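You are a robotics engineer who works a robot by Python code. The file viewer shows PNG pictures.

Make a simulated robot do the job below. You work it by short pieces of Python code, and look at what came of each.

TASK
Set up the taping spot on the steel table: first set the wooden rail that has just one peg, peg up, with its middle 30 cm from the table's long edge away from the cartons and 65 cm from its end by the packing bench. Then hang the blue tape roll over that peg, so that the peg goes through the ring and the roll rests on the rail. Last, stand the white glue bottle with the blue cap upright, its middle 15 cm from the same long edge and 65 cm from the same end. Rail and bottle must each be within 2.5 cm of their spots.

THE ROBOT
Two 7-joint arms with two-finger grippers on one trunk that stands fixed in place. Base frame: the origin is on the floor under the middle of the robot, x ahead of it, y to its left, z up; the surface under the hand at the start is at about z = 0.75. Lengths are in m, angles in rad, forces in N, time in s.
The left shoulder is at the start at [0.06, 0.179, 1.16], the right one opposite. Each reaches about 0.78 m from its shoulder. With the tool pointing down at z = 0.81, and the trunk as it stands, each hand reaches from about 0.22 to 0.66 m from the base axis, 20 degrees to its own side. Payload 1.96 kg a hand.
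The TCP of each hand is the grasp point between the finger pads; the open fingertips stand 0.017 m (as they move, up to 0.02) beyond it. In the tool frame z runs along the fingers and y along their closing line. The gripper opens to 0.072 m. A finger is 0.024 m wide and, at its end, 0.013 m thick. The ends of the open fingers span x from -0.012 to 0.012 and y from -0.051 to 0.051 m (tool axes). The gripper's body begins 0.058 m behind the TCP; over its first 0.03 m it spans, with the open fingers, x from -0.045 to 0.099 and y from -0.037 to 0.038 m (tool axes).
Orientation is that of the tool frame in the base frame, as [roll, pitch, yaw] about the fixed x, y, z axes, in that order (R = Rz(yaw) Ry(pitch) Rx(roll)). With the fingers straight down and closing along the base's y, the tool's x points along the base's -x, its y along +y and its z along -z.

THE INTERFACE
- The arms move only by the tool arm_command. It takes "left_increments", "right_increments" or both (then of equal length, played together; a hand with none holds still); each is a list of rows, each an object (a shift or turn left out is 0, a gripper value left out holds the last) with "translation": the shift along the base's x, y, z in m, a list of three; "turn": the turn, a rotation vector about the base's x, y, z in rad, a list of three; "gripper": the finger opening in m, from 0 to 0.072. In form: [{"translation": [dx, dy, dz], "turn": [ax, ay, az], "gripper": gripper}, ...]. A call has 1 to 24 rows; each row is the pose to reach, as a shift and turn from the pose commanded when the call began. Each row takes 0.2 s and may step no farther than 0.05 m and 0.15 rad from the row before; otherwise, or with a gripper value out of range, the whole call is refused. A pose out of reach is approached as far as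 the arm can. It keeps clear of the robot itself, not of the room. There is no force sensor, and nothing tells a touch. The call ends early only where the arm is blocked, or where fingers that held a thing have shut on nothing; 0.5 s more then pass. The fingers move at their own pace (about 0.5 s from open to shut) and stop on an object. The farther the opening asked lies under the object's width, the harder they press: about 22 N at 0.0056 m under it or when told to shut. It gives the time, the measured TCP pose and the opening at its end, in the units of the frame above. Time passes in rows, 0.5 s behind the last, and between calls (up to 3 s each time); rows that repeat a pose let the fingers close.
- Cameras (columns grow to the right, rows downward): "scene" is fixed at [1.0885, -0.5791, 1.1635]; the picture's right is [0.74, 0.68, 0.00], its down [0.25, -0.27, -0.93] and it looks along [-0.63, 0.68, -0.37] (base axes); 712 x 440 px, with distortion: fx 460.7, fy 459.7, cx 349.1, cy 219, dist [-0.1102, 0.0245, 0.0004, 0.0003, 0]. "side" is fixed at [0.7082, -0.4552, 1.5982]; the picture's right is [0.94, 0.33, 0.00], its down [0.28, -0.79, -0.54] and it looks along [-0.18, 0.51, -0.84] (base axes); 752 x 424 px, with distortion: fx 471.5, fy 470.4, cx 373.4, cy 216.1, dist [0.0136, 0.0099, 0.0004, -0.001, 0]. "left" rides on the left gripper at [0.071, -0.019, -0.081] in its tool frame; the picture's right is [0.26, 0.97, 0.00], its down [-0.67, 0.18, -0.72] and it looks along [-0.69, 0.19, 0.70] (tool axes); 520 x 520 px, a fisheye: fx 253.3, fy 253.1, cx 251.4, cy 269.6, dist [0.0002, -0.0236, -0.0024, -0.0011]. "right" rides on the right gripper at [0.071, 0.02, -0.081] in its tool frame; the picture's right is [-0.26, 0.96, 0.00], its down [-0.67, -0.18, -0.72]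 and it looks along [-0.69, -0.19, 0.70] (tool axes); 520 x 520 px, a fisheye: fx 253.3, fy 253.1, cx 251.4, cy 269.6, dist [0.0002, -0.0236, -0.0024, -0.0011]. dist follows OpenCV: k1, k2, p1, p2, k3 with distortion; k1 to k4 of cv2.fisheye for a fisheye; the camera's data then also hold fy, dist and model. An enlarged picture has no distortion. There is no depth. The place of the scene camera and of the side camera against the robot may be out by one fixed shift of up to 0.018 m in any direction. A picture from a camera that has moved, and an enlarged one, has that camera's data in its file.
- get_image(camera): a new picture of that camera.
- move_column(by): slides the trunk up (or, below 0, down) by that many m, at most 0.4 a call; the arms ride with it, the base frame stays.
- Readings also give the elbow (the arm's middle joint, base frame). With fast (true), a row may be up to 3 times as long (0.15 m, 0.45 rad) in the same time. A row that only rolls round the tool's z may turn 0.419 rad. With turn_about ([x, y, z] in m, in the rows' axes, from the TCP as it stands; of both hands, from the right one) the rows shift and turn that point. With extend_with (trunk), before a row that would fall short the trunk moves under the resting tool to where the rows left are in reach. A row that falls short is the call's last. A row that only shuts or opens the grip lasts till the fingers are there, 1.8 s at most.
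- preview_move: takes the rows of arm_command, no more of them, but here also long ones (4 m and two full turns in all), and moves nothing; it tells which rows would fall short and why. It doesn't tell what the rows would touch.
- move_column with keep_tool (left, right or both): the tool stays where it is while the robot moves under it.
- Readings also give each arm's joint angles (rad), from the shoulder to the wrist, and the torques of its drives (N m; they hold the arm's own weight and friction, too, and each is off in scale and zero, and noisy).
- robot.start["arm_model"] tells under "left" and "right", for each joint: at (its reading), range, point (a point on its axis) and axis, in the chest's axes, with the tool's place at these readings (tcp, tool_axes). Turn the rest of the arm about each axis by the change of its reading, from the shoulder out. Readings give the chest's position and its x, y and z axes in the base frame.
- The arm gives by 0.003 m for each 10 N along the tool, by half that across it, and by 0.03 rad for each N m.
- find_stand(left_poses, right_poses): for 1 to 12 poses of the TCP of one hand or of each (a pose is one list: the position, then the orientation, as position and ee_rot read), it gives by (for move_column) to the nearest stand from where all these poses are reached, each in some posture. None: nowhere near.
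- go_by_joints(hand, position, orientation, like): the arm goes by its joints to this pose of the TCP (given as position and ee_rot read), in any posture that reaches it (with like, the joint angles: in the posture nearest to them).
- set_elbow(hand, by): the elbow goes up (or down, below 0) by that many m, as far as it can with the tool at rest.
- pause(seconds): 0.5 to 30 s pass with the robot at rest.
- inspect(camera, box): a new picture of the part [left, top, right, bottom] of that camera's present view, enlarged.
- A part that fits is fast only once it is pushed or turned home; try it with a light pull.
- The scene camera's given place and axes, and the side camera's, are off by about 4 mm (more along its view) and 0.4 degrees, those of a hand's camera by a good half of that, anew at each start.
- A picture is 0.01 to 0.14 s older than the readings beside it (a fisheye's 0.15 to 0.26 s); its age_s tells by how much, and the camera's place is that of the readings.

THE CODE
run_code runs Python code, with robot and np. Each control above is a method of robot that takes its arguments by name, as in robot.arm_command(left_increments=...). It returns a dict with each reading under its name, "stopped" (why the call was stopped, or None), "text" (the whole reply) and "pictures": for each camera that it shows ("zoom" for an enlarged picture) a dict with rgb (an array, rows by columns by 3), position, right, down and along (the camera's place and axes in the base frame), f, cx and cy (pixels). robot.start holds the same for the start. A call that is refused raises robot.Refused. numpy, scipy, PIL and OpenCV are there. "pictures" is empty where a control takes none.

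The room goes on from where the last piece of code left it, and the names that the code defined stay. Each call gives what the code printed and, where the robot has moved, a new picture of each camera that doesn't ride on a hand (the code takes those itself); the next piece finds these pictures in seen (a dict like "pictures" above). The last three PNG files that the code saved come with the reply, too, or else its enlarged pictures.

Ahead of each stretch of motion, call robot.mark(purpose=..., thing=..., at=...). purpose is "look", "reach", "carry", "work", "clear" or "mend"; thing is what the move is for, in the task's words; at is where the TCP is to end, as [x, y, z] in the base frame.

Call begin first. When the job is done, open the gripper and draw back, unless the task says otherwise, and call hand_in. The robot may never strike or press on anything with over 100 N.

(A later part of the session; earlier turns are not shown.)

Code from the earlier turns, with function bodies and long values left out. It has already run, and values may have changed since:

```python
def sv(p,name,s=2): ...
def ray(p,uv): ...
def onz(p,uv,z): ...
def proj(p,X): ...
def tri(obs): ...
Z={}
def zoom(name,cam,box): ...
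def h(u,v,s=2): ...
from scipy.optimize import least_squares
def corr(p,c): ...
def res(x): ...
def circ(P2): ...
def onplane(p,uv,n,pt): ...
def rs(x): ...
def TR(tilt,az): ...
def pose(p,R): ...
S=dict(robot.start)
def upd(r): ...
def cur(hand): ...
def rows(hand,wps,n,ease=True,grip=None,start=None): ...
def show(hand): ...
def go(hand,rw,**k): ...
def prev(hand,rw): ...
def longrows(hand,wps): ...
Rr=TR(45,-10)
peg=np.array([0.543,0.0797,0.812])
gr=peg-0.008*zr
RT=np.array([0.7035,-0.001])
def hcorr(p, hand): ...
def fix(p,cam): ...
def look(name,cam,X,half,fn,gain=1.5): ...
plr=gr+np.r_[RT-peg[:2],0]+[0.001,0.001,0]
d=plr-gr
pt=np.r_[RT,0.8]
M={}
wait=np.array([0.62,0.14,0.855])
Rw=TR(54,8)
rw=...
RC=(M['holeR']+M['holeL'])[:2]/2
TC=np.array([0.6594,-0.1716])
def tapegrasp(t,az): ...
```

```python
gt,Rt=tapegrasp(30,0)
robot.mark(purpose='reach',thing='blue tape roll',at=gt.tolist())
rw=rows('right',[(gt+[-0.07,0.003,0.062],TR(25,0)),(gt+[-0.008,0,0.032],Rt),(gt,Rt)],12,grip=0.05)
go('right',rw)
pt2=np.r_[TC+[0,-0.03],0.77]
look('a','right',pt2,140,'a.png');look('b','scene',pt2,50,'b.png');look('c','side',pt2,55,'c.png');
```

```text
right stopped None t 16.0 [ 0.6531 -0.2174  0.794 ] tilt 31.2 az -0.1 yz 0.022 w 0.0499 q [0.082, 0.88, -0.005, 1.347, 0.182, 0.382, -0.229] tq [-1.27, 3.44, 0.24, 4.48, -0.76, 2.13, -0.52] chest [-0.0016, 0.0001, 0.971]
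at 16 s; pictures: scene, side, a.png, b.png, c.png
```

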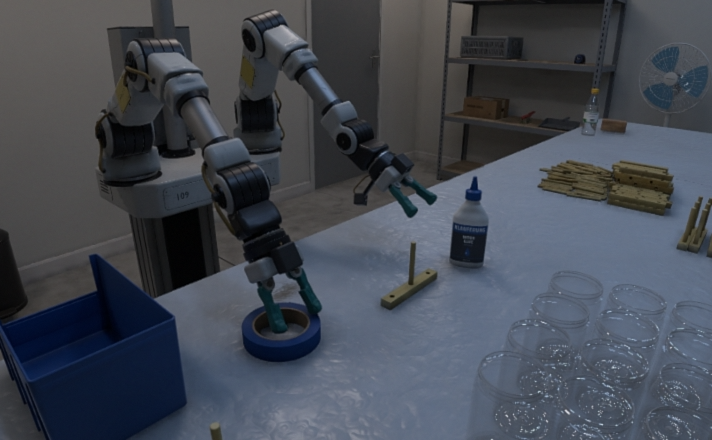

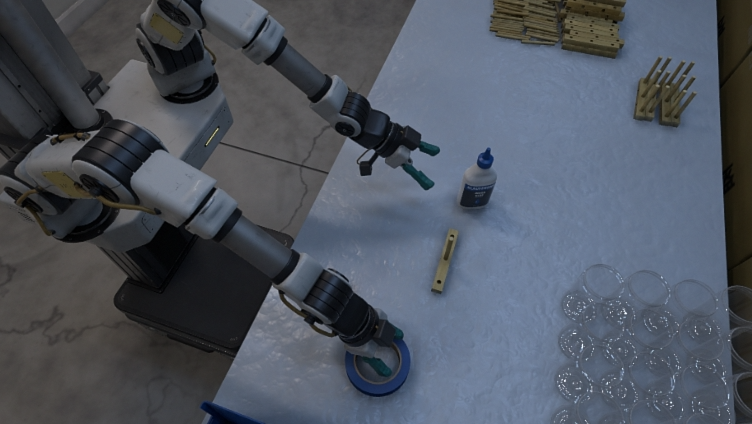

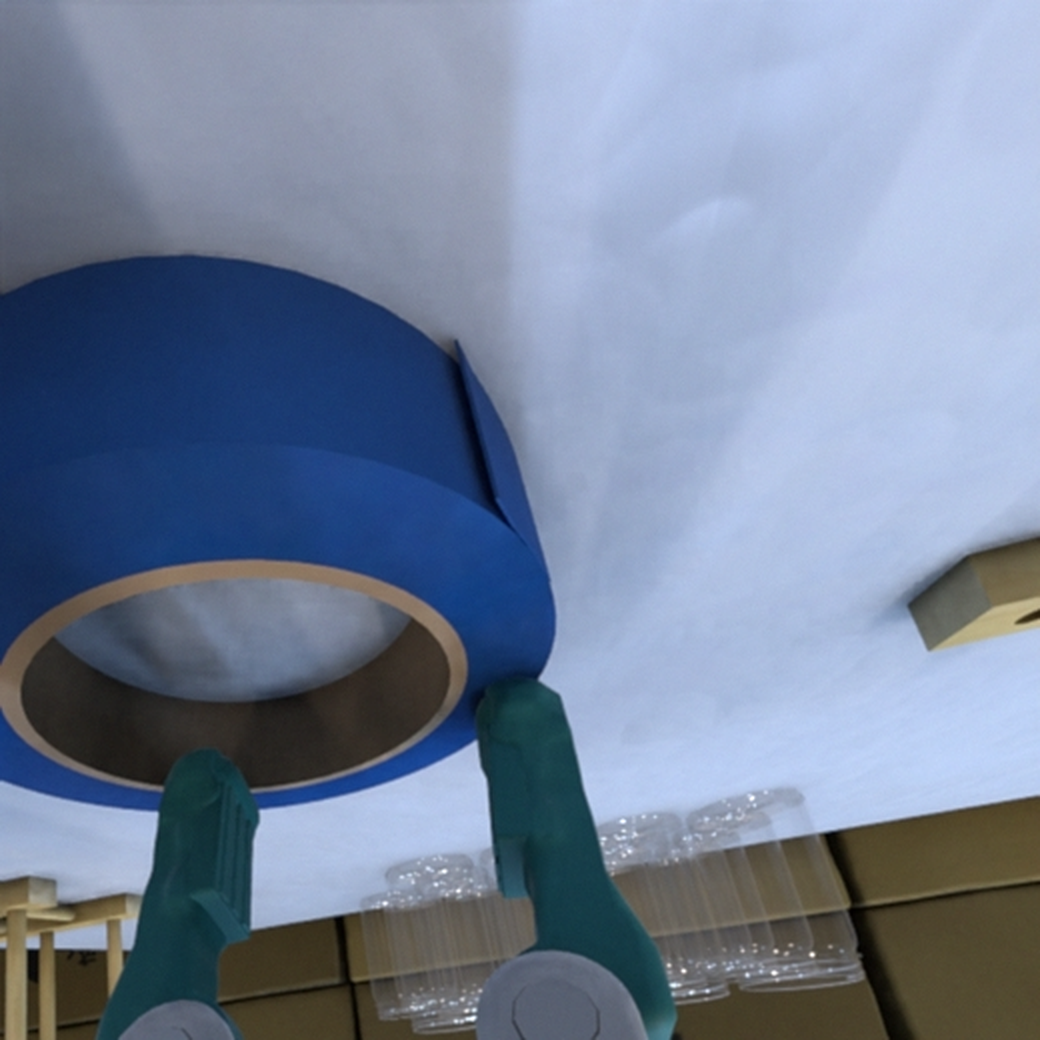

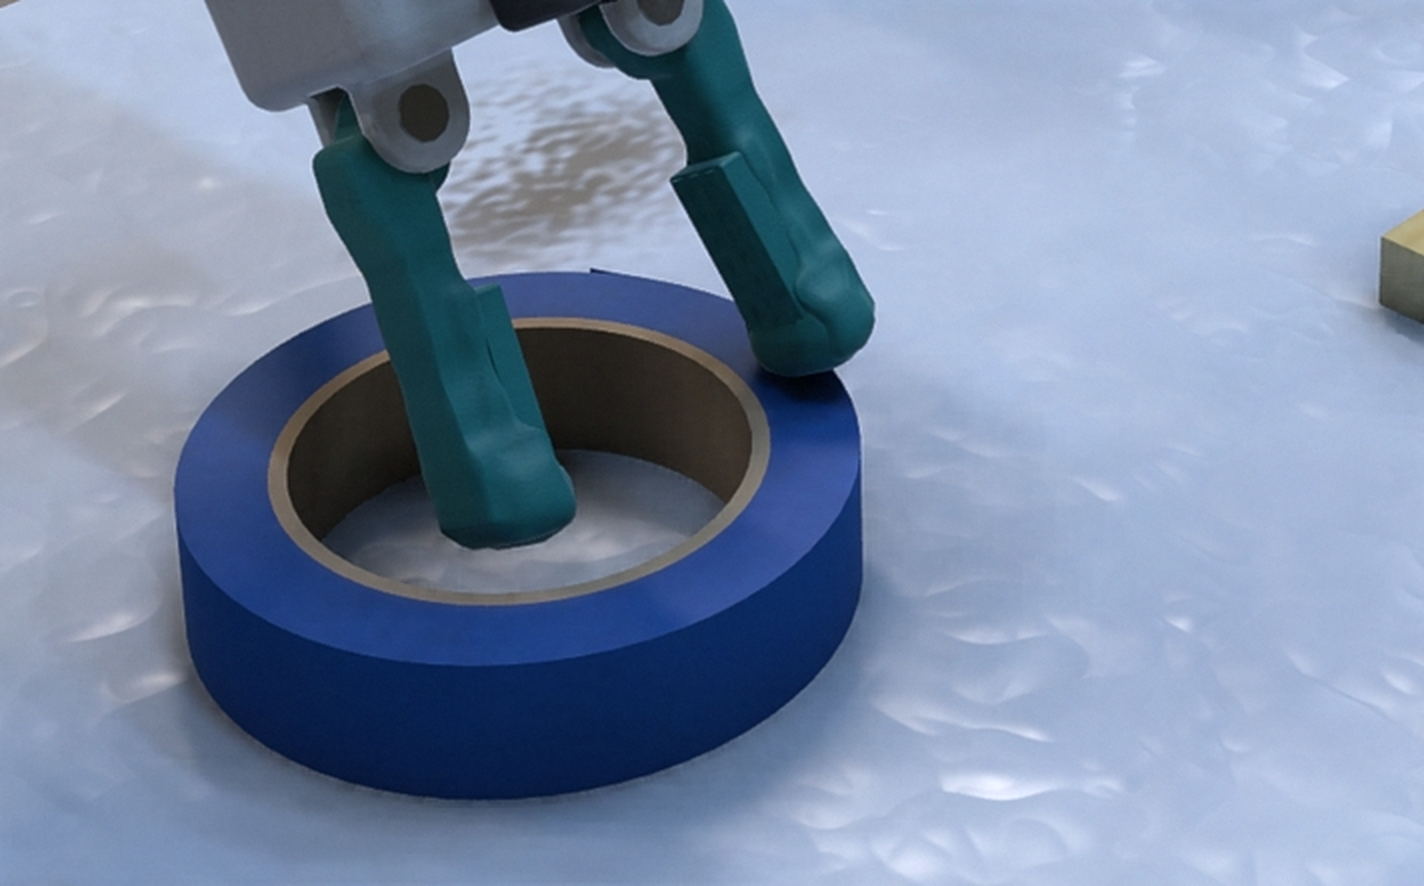

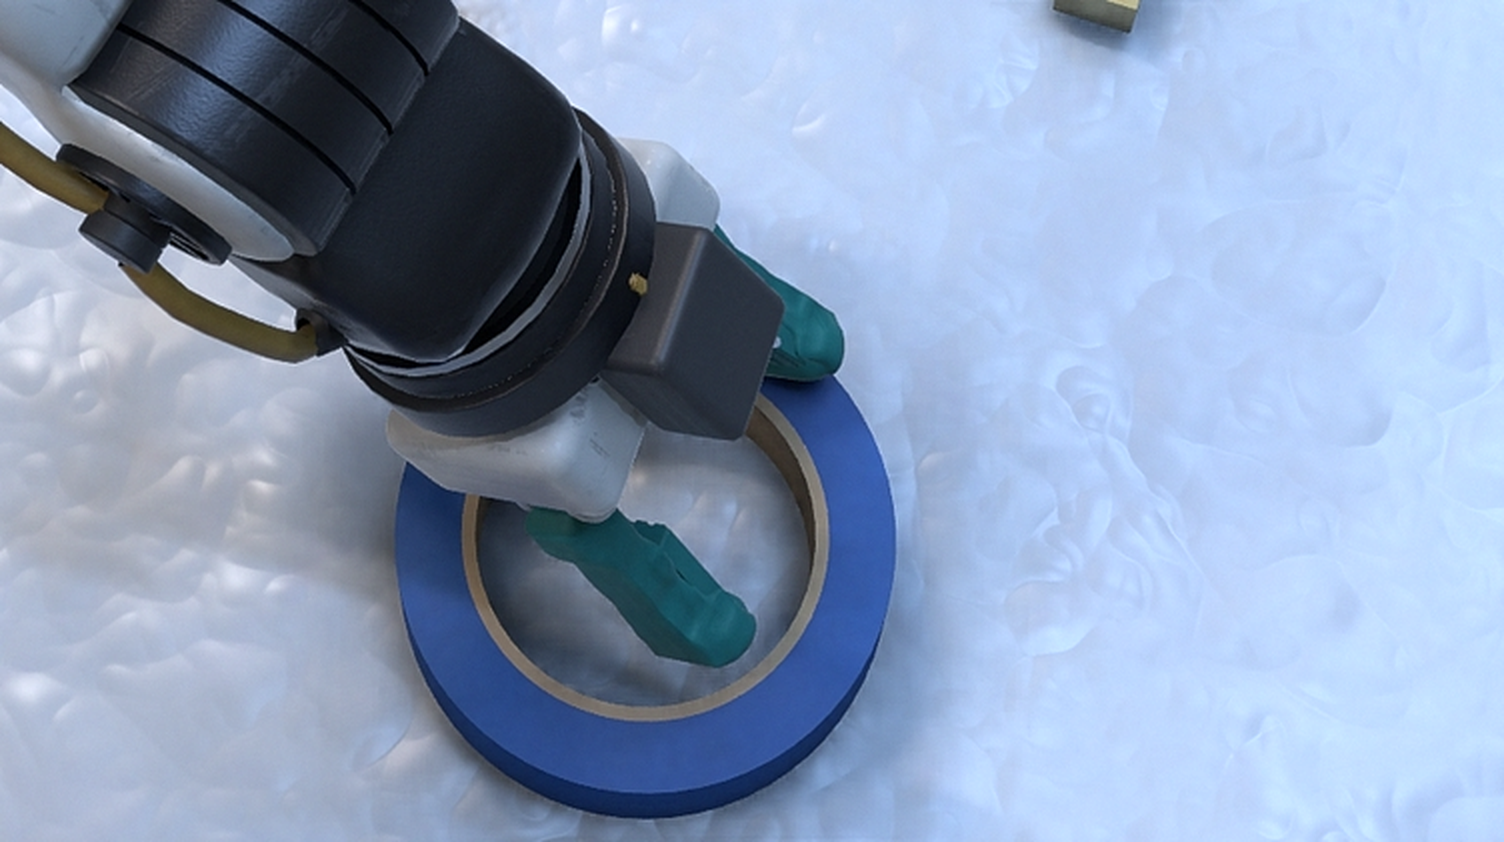

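```python
c1=circ(onz(Z['b'],[h(*p) for p in [(175,492),(861,440),(560,272),(470,665)]],0.7758));c2=circ(onz(Z['b'],[h(*p) for p in [(287,472),(752,440),(550,327),(490,594)]],0.7758))
c3=circ(onz(Z['c'],[h(*p) for p in [(395,540),(896,540),(650,790),(836,380)]],0.7758))
c4=circ(onz(Z['a'],[h(*p) for p in [(21,690),(450,665),(250,579),(270,787)]],0.7758))
print(c1,c2,c3,c4)
TC=(c1[0]+c2[0]+c3[0])/3
g0=gt.copy();gt,Rt=tapegrasp(30,0);print(gt)
hov=gt+[-0.003,0,0.036]
robot.mark(purpose='mend',thing='blue tape roll',at=hov.tolist())
rw=rows('right',[(g0+[0,0,0.03],Rt),((g0+gt)/2+[0,0,0.042],Rt),(hov,Rt)],6,start=(g0,Rt))
go('right',rw)
pt2=np.r_[TC+[0,-0.02],0.77]
look('a','right',pt2,140,'a.png');look('b','scene',pt2,50,'b.png');look('c','side',pt2,50,'c.png');
```

```text
(array([ 0.6443, -0.2333]), np.float64(0.05585371602909145)) (array([ 0.6443, -0.2334]), np.float64(0.03800193272754207)) (array([ 0.6437, -0.2336]), np.float64(0.055803540434675114)) (array([ 0.643 , -0.2338]), np.float64(0.038000695136756774))
[ 0.6381 -0.2799  0.7765]
right stopped None t 17.6 [ 0.6357 -0.2791  0.8126] tilt 29.9 az -0.0 yz -0.001 w 0.0499 q [0.234, 0.798, 0.038, 1.407, 0.187, 0.428, -0.365] tq [0.61, -15.18, -0.08, -6.05, 0.06, -0.7, -0.08] chest [0.0014, -0.0009, 0.9711]
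at 18 s; pictures: scene, side, a.png, b.png, c.png
```

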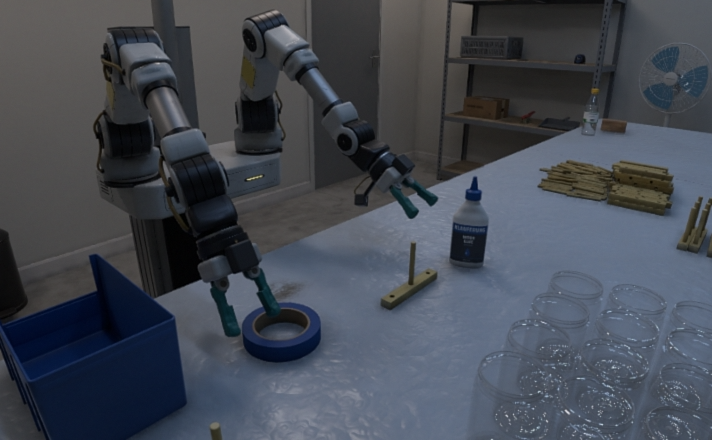

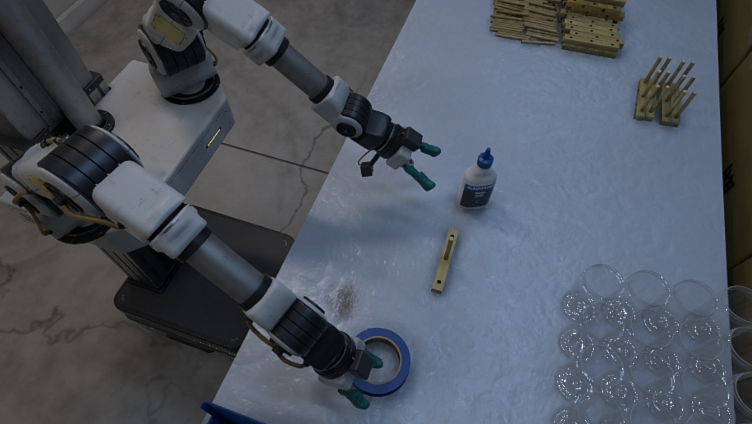

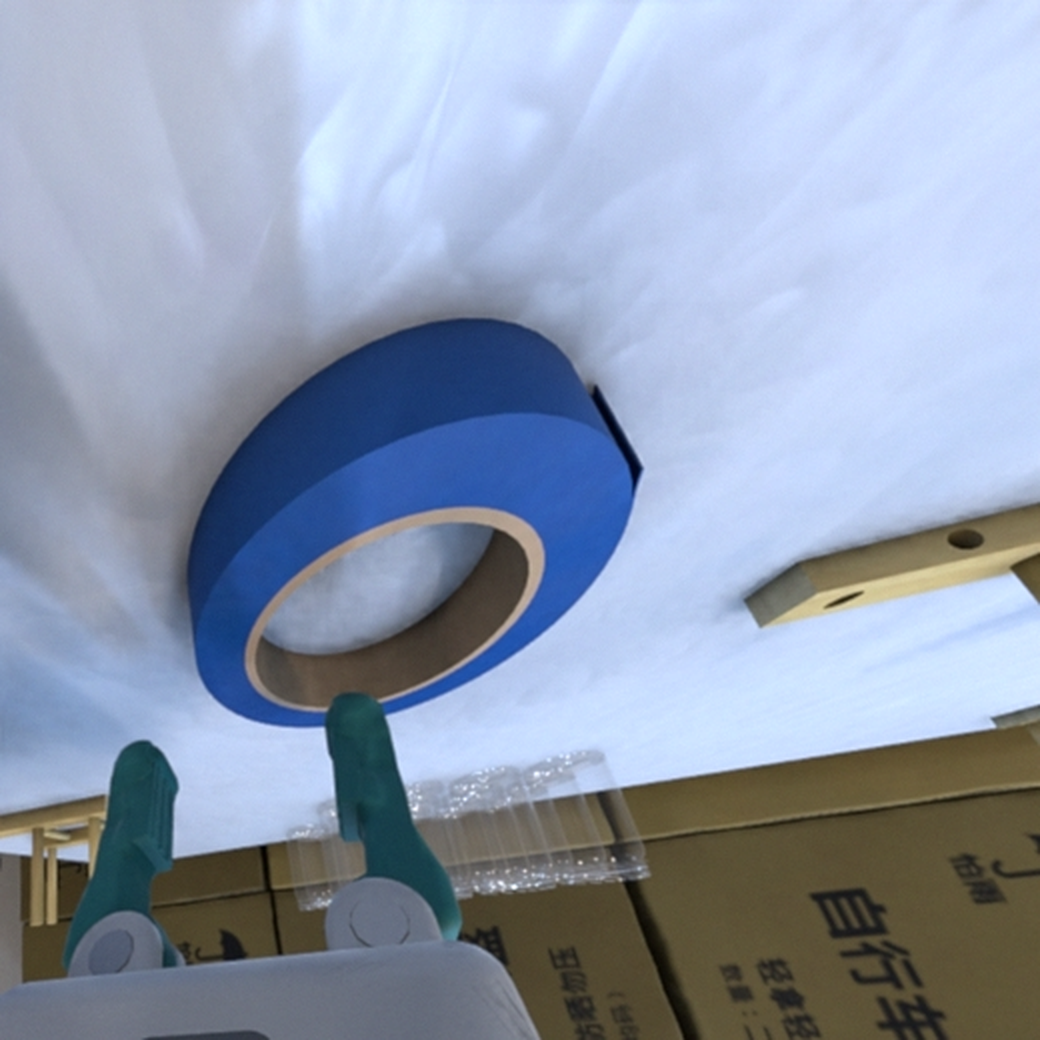

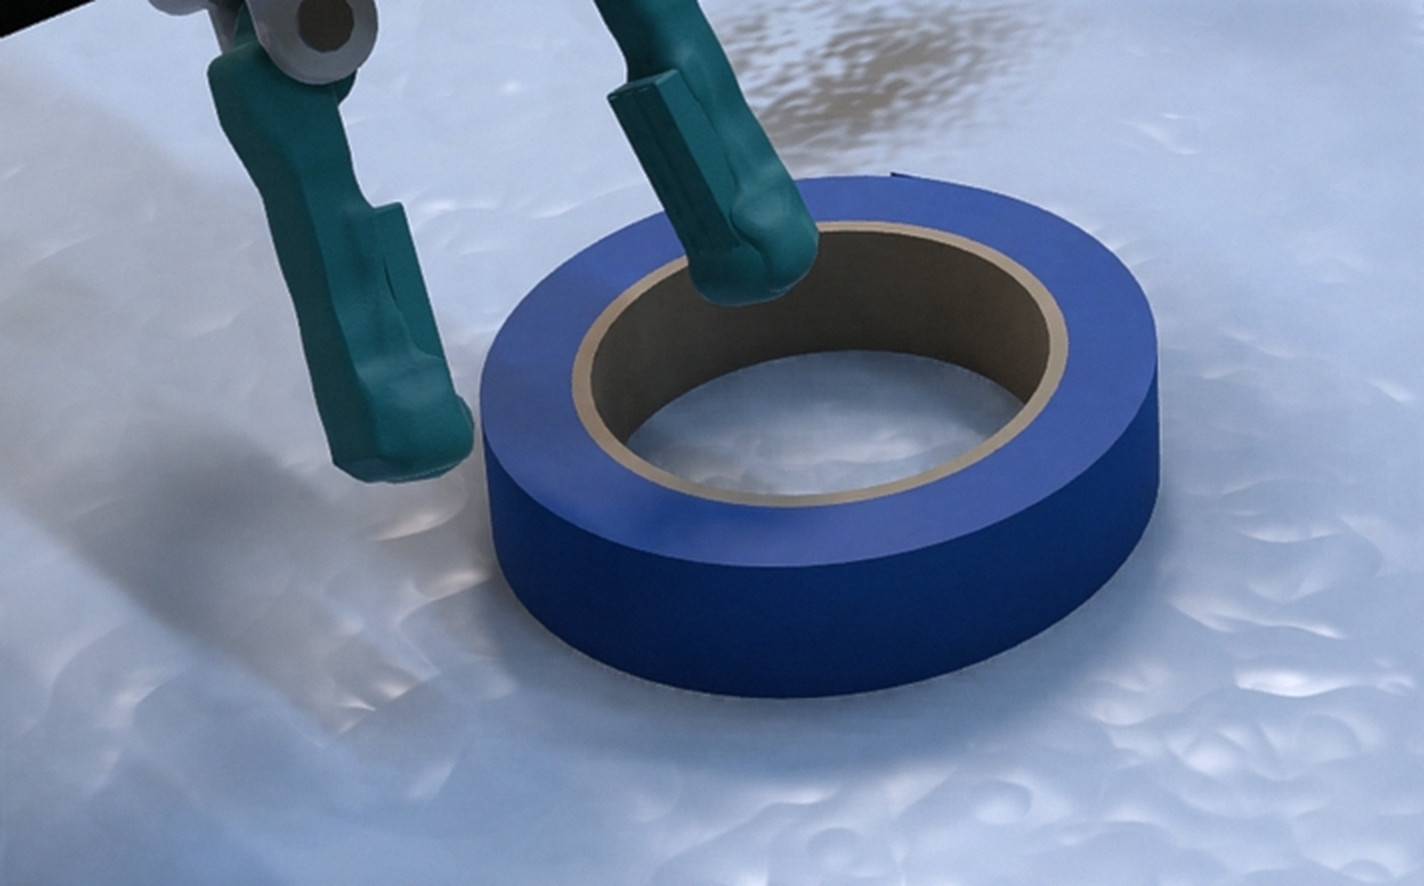

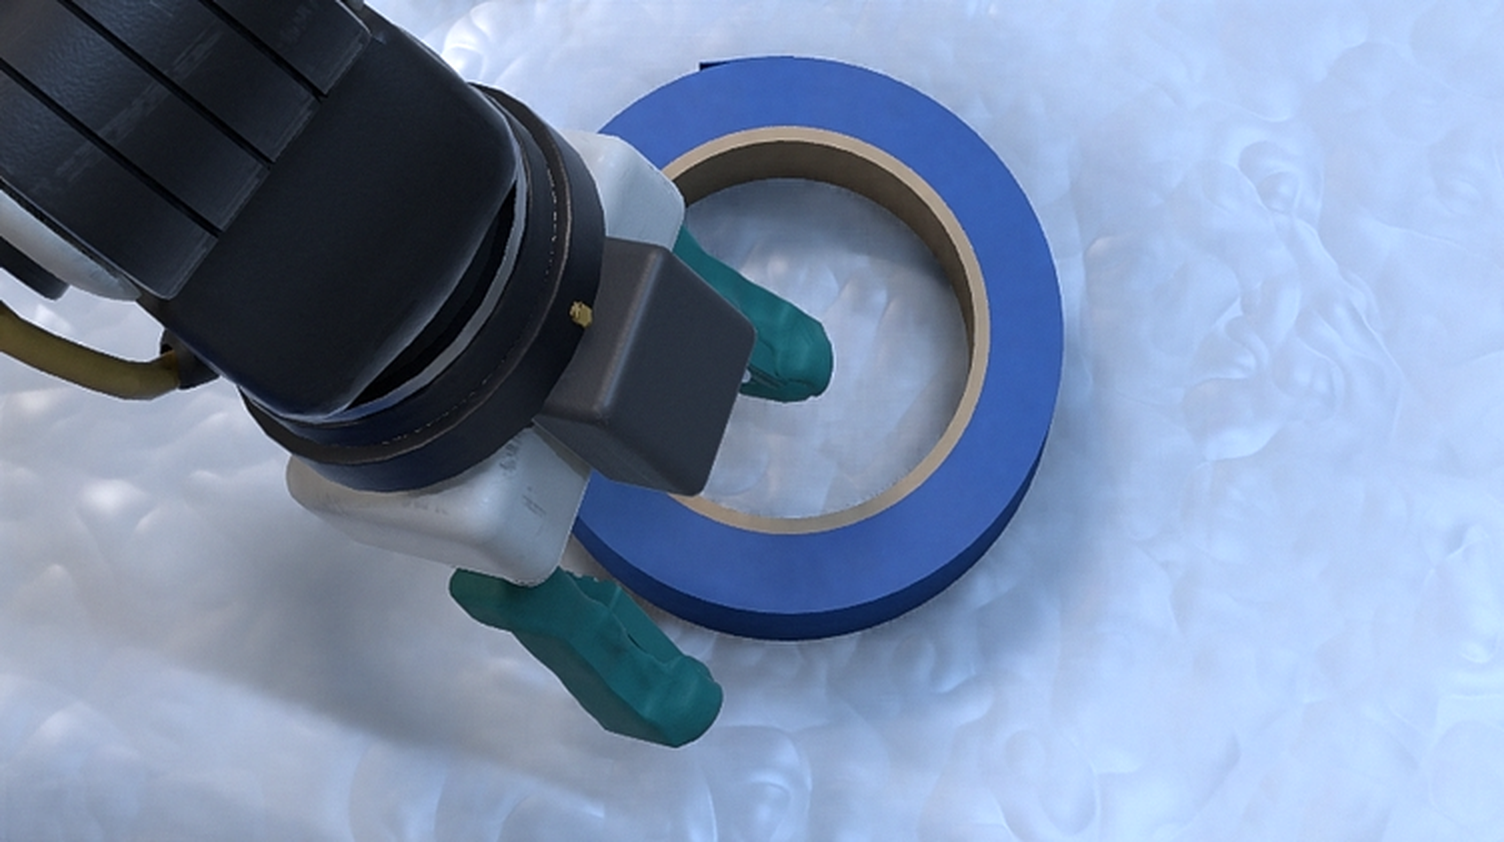

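```python
c1=circ(onz(Z['b'],[h(*p) for p in [(481,405),(1158,335),(850,176),(780,567)]],0.7758));print(c1)
assert np.linalg.norm(c1[0]-TC)<0.003
gt=gt+[0,-0.0005,-0.002]
robot.mark(purpose='reach',thing='blue tape roll',at=gt.tolist())
go('right',rows('right',[(gt,Rt)],4,start=(hov,Rt)))
if abs(S['right_position'][2]-gt[2])<0.003:
    go('right',[{'gripper':0.0}])
look('a','right',pt2,140,'a.png');look('b','scene',pt2,50,'b.png');look('c','side',pt2,50,'c.png');
```

```text
(array([ 0.6449, -0.2335]), np.float64(0.05604334978629553))
right stopped None t 19.6 [ 0.638  -0.2796  0.7755] tilt 29.9 az -0.0 yz -0.001 w 0.0499 q [0.241, 0.881, 0.052, 1.389, 0.188, 0.361, -0.377] tq [0.48, -15.41, -0.08, -5.66, 0.04, -0.59, -0.01] chest [0.0014, -0.0009, 0.9711]
right stopped None t 20.5 [ 0.639  -0.279   0.7758] tilt 29.9 az 0.0 yz 0.001 w 0.018 q [0.237, 0.885, 0.051, 1.384, 0.188, 0.365, -0.375] tq [0.1, -15.3, 0.42, -5.9, 0.06, -0.55, -0.02] chest [0.0014, -0.0009, 0.9711]
at 21 s; pictures: scene, side, a.png, b.png, c.png
```

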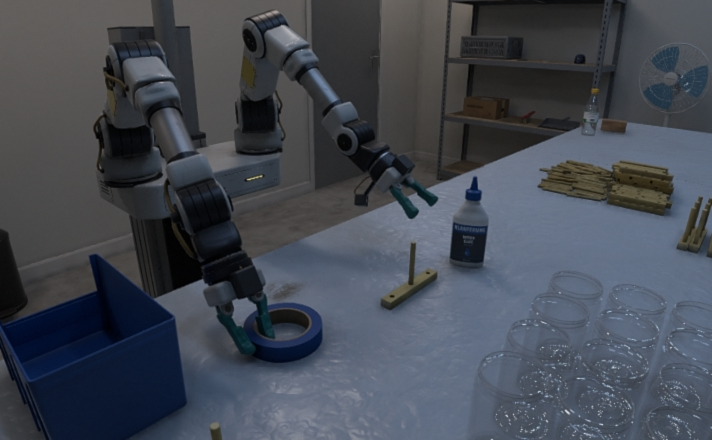

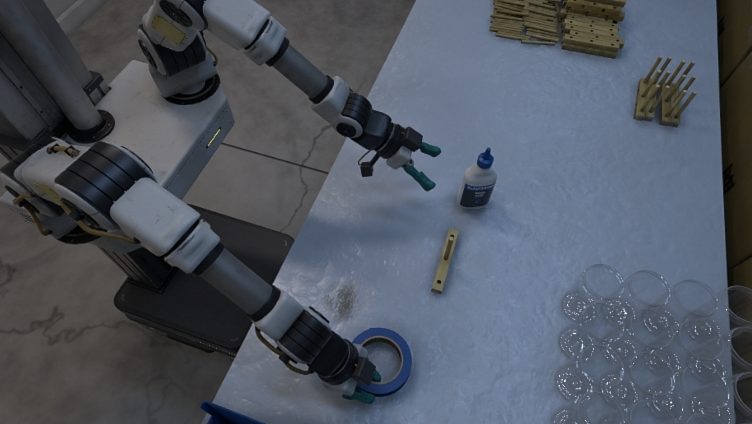

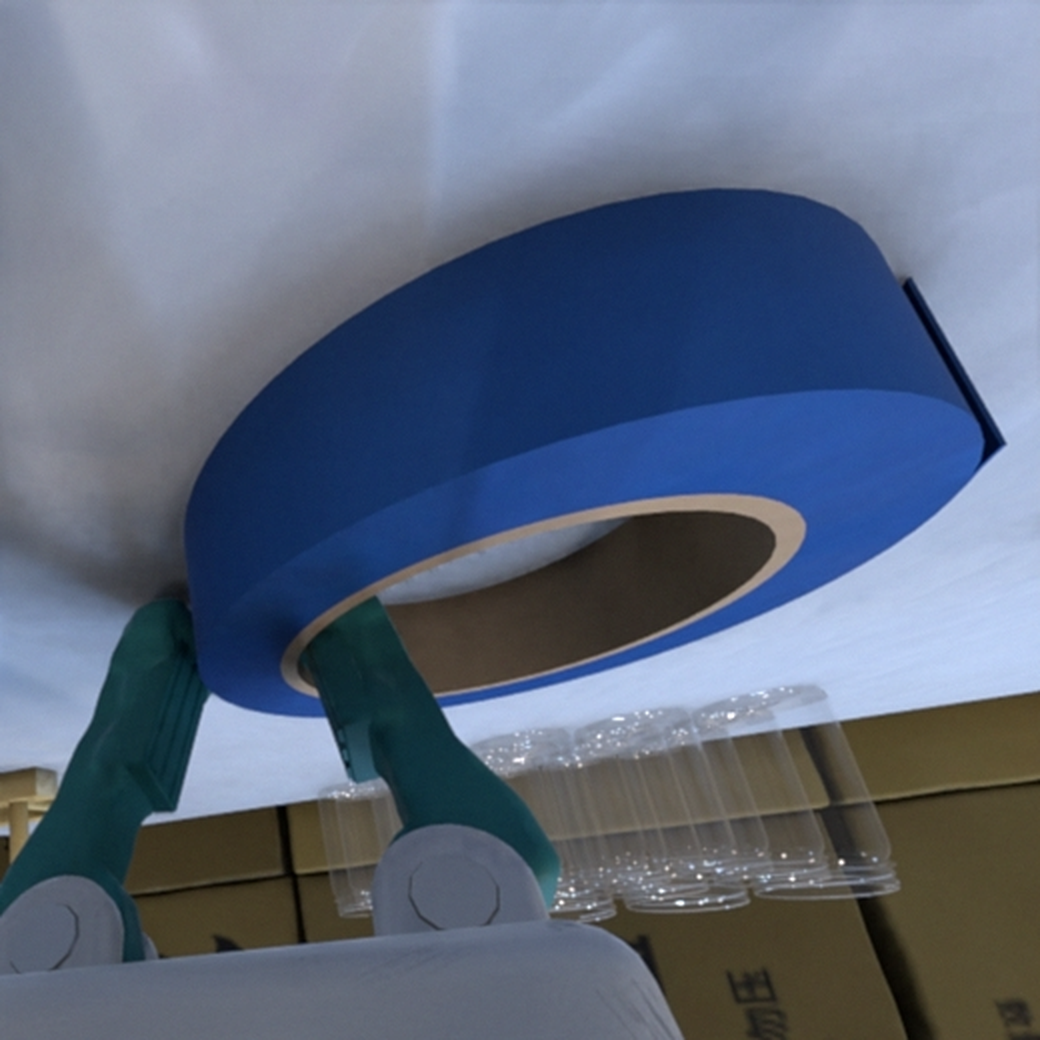

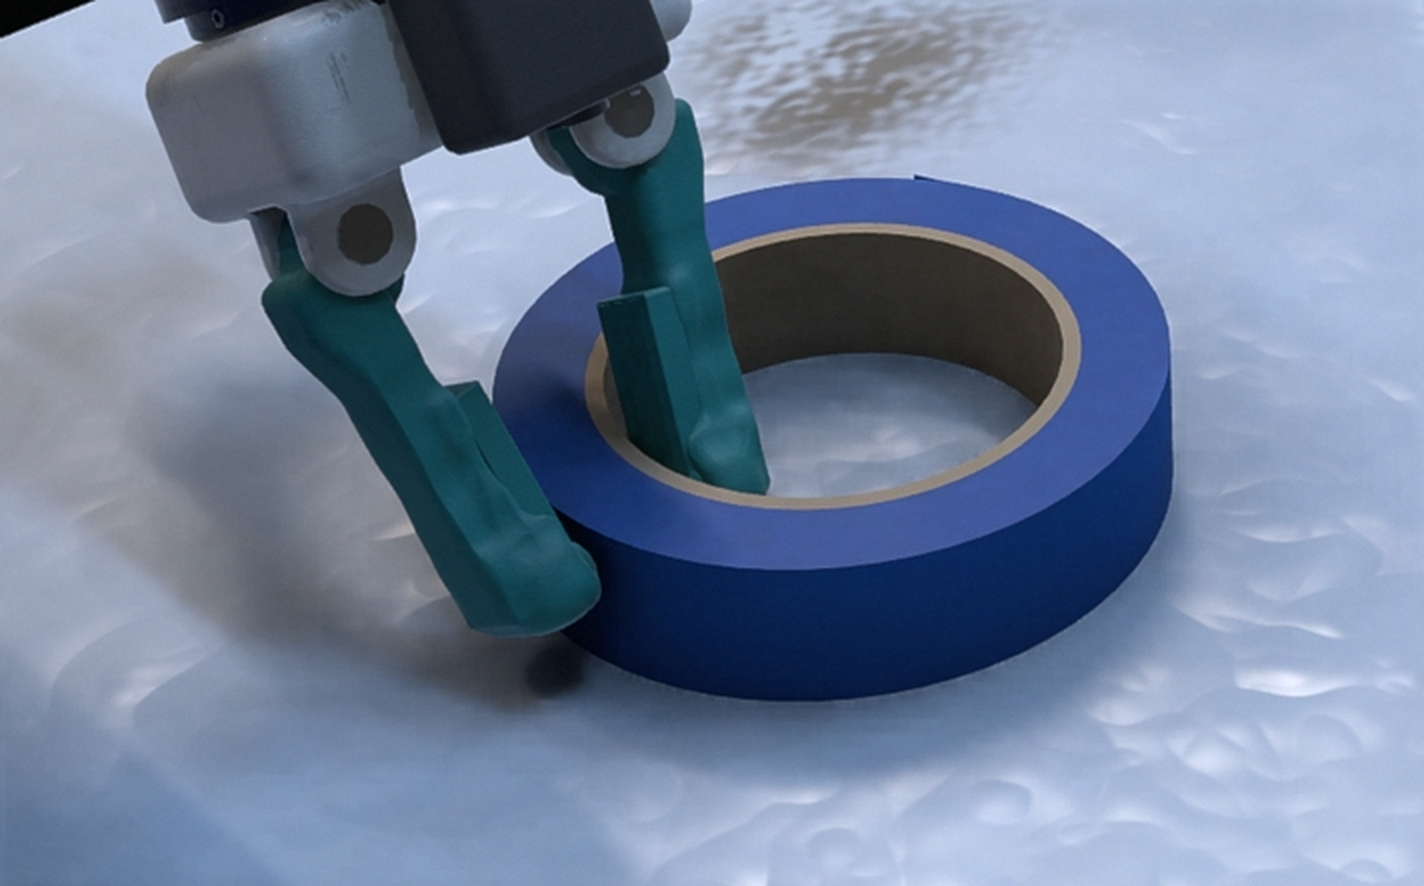

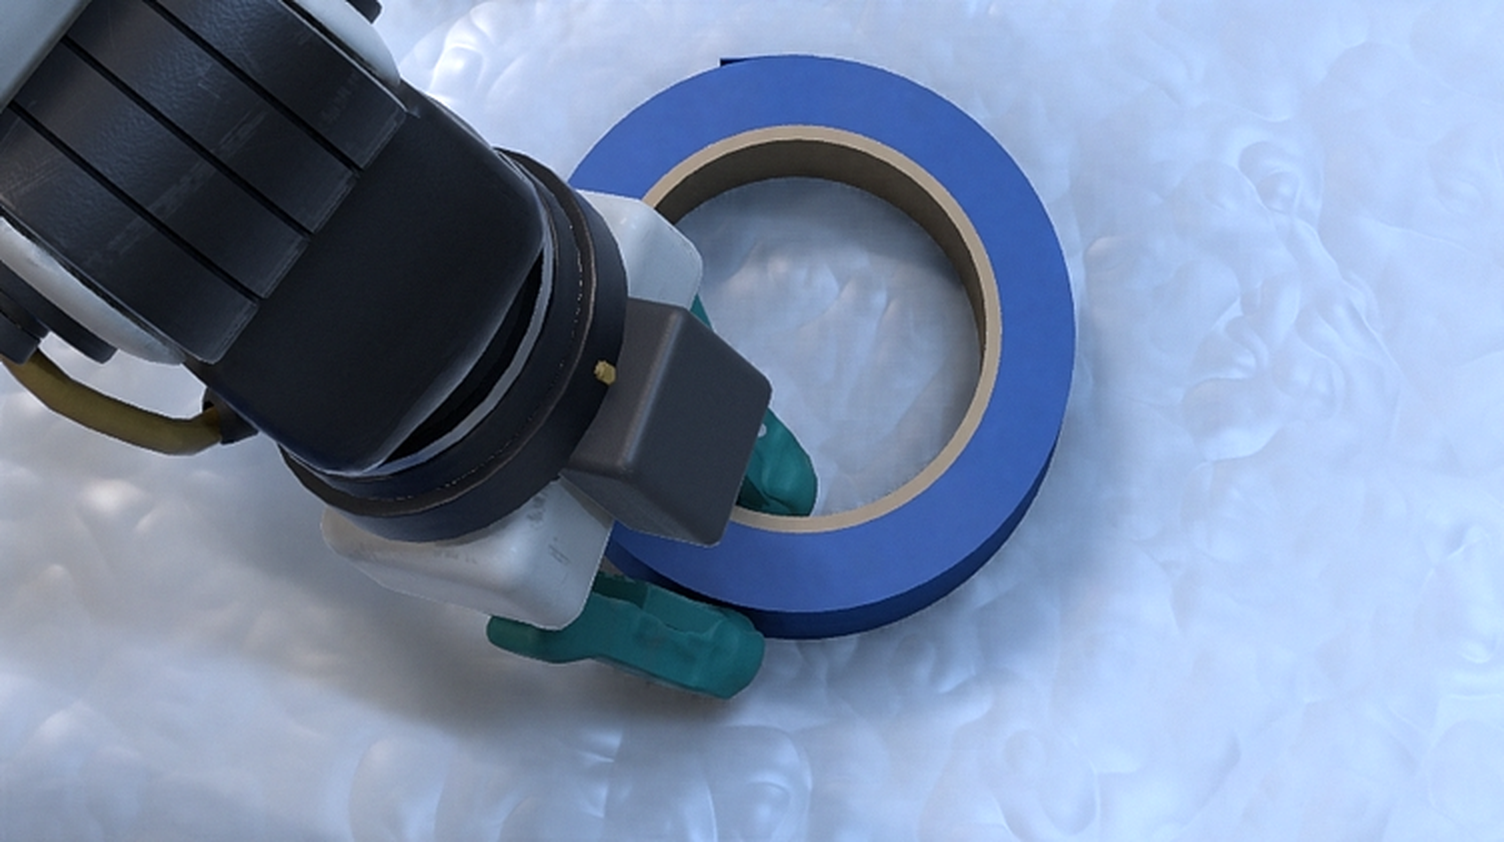

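```python
c1=circ(onz(Z['b'],[h(*p) for p in [(493,395),(1171,335),(865,178),(790,569)]],0.7758));c3=circ(onz(Z['c'],[h(*p) for p in [(570,179),(800,55),(1075,330),(800,611)]],0.7758));print(c1,c3)
off=(c1[0]+c3[0])/2-cur('right')[0][:2];print(off)
plt_=np.r_[RC+[0,-0.002]-off,gt[2]+0.0148]
over=plt_+[0,0,0.105]
robot.mark(purpose='carry',thing='blue tape roll',at=plt_.tolist())
rw=rows('right',[(gt+[0.001,0.004,0.03],Rt),(gt+[0.015,0.06,0.105],Rt),(gt+[0.038,0.14,0.128],Rt),(over,Rt)],13,start=(gt,Rt))
t=robot.preview_move(right_increments=rw)['text'];print(t)
if 'every row' in t:
    go('right',rw)
    pt3=np.r_[RC,0.85]
    look('a','right',pt3,150,'a.png');look('b','scene',pt3+[0,0,-0.02],70,'b.png');look('c','side',pt3,55,'c.png');
```

```text
(array([ 0.6469, -0.2324]), np.float64(0.056022203561091256)) (array([ 0.6464, -0.2327]), np.float64(0.05594808859411244))
[0.0077 0.0464]
every row is in reach
right stopped None t 23.7 [ 0.6959 -0.0471  0.8958] tilt 29.9 az -0.1 yz -0.003 w 0.018 q [-0.309, 0.983, -0.164, 0.805, 0.01, 0.85, 0.248] tq [0.5, -17.64, -1.26, -6.9, -0.06, -0.84, -0.04] chest [0.0033, -0.0009, 0.9708]
at 24 s; pictures: scene, side, a.png, b.png, c.png
```

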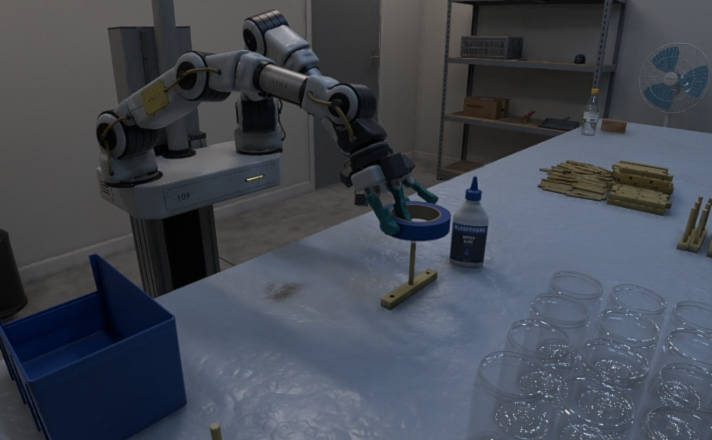

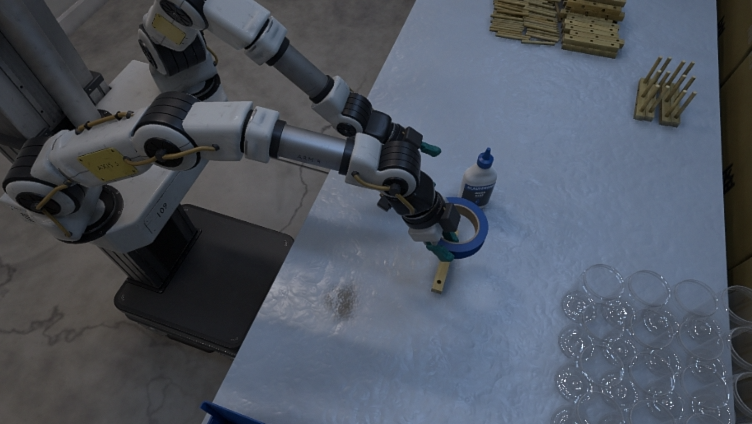

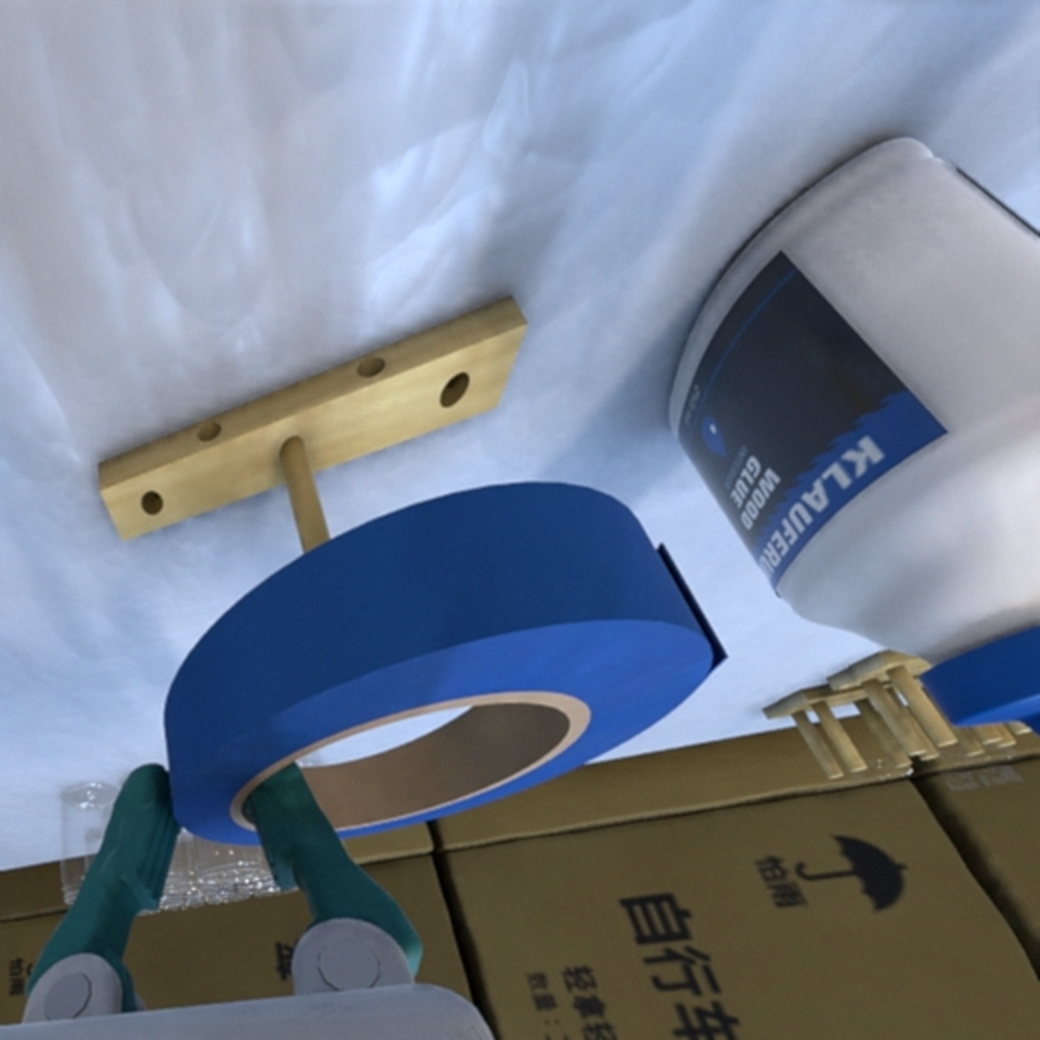

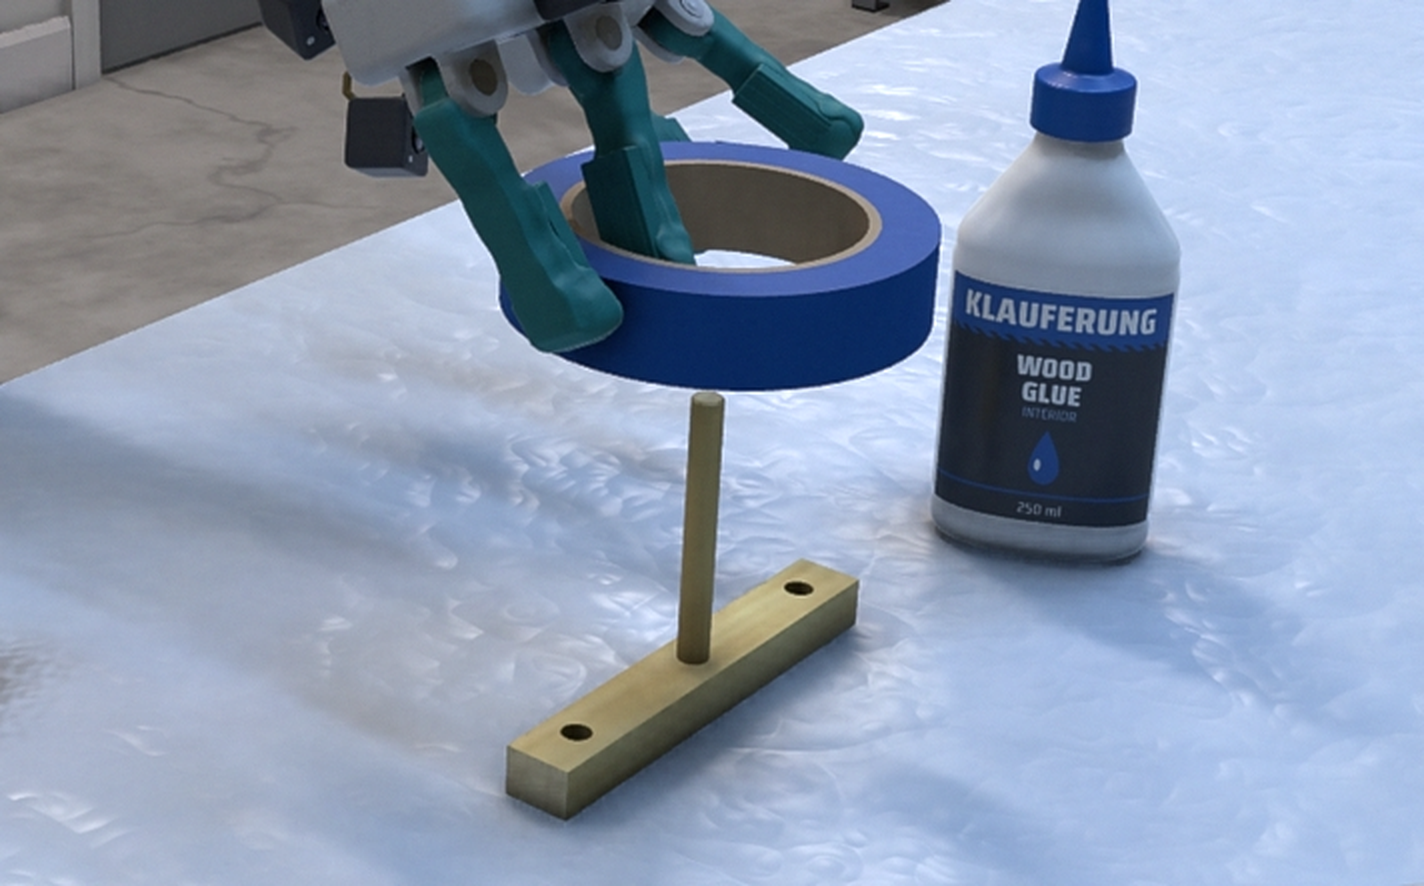

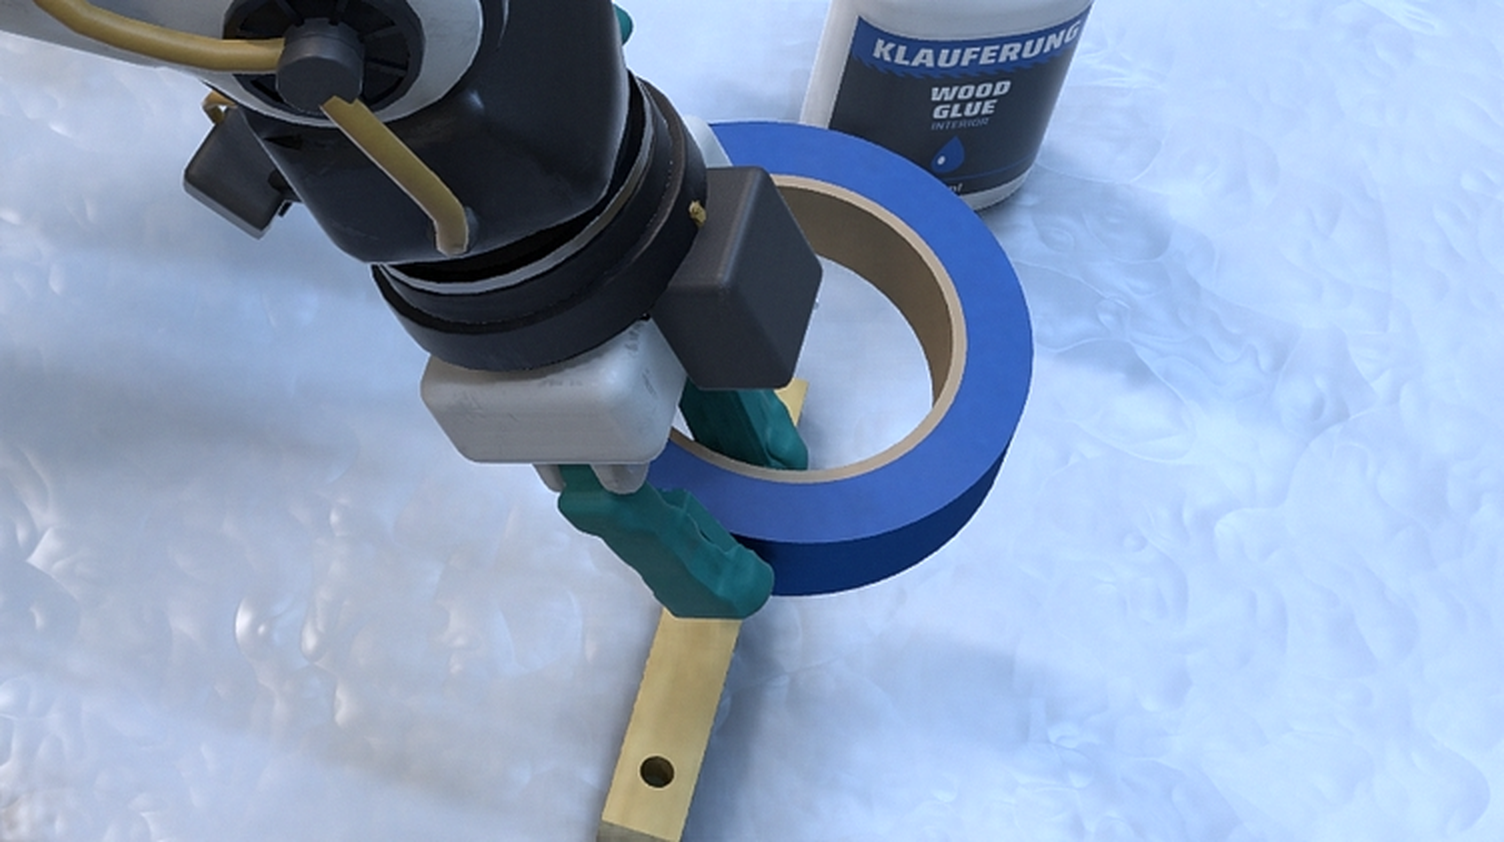

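```python
def fitroll(obs,c0):
    def rs(x):
        n=np.array([x[3],x[4],1.]);n/=np.linalg.norm(n);r=[]
        for z,rad,dz,uv in obs:
            c=x[:3]+dz*n;X=onplane(z,[h(*p) for p in uv],n,c);r+=list(np.linalg.norm(X-c,axis=1)-rad)
        return np.array(r)
    s=least_squares(rs,np.r_[c0,0,0],x_scale=[1,1,1,20,20]);print('roll top centre',s.x[:3],'tilt deg',np.degrees(s.x[3:]),'rms',np.sqrt(np.mean(s.fun**2)));return s.x
x=fitroll([(Z['b'],0.056,0,[(941,228),(740,296),(700,142),(850,284),(640,287),(880,175),(560,160)]),(Z['b'],0.038,0,[(869,222),(700,165),(735,268)]),(Z['b'],0.056,-0.0247,[(740,390),(620,375),(860,375)]),
(Z['c'],0.056,0,[(760,121),(1033,345),(810,542)]),(Z['c'],0.038,0,[(953,335),(800,471),(790,186)]),
(Z['a'],0.038,0,[(570,720),(520,700),(400,718),(440,808)])],[0.705,0,0.895])
print(tri([(Z['b'],h(576,732)),(Z['c'],h(657,771))]),onz(Z['a'],[h(152,503),h(454,390)],0.766))
```

```text
roll top centre [ 0.7051 -0.0009  0.8959] tilt deg [-0.8662 -0.3724] rms 0.000656611630619468
(array([ 0.7056, -0.054 ,  0.7658]), [3.0030238452937248e-05, 3.003023845303313e-05]) [[ 0.7056 -0.054   0.766 ]
 [ 0.7045  0.0518  0.766 ]]
at 24 s; pictures: none, as the robot has not moved
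```

```python
plt_=over+[0,0,-0.1055]
go('right',rows('right',[(plt_,Rt)],8,start=(over,Rt)))
pt3=np.r_[RC,0.79]
look('a','right',pt3,150,'a.png');look('b','scene',pt3,55,'b.png');look('c','side',pt3,50,'c.png');
```

```text
right stopped None t 25.6 [ 0.6975 -0.0478  0.7914] tilt 29.9 az -0.1 yz -0.001 w 0.0174 q [-0.312, 1.127, -0.162, 0.885, 0.01, 0.627, 0.272] tq [0.8, -16.89, -1.24, -7.17, -0.06, -0.6, -0.06] chest [0.0034, -0.0009, 0.9708]
at 26 s; pictures: scene, side, a.png, b.png, c.png
```

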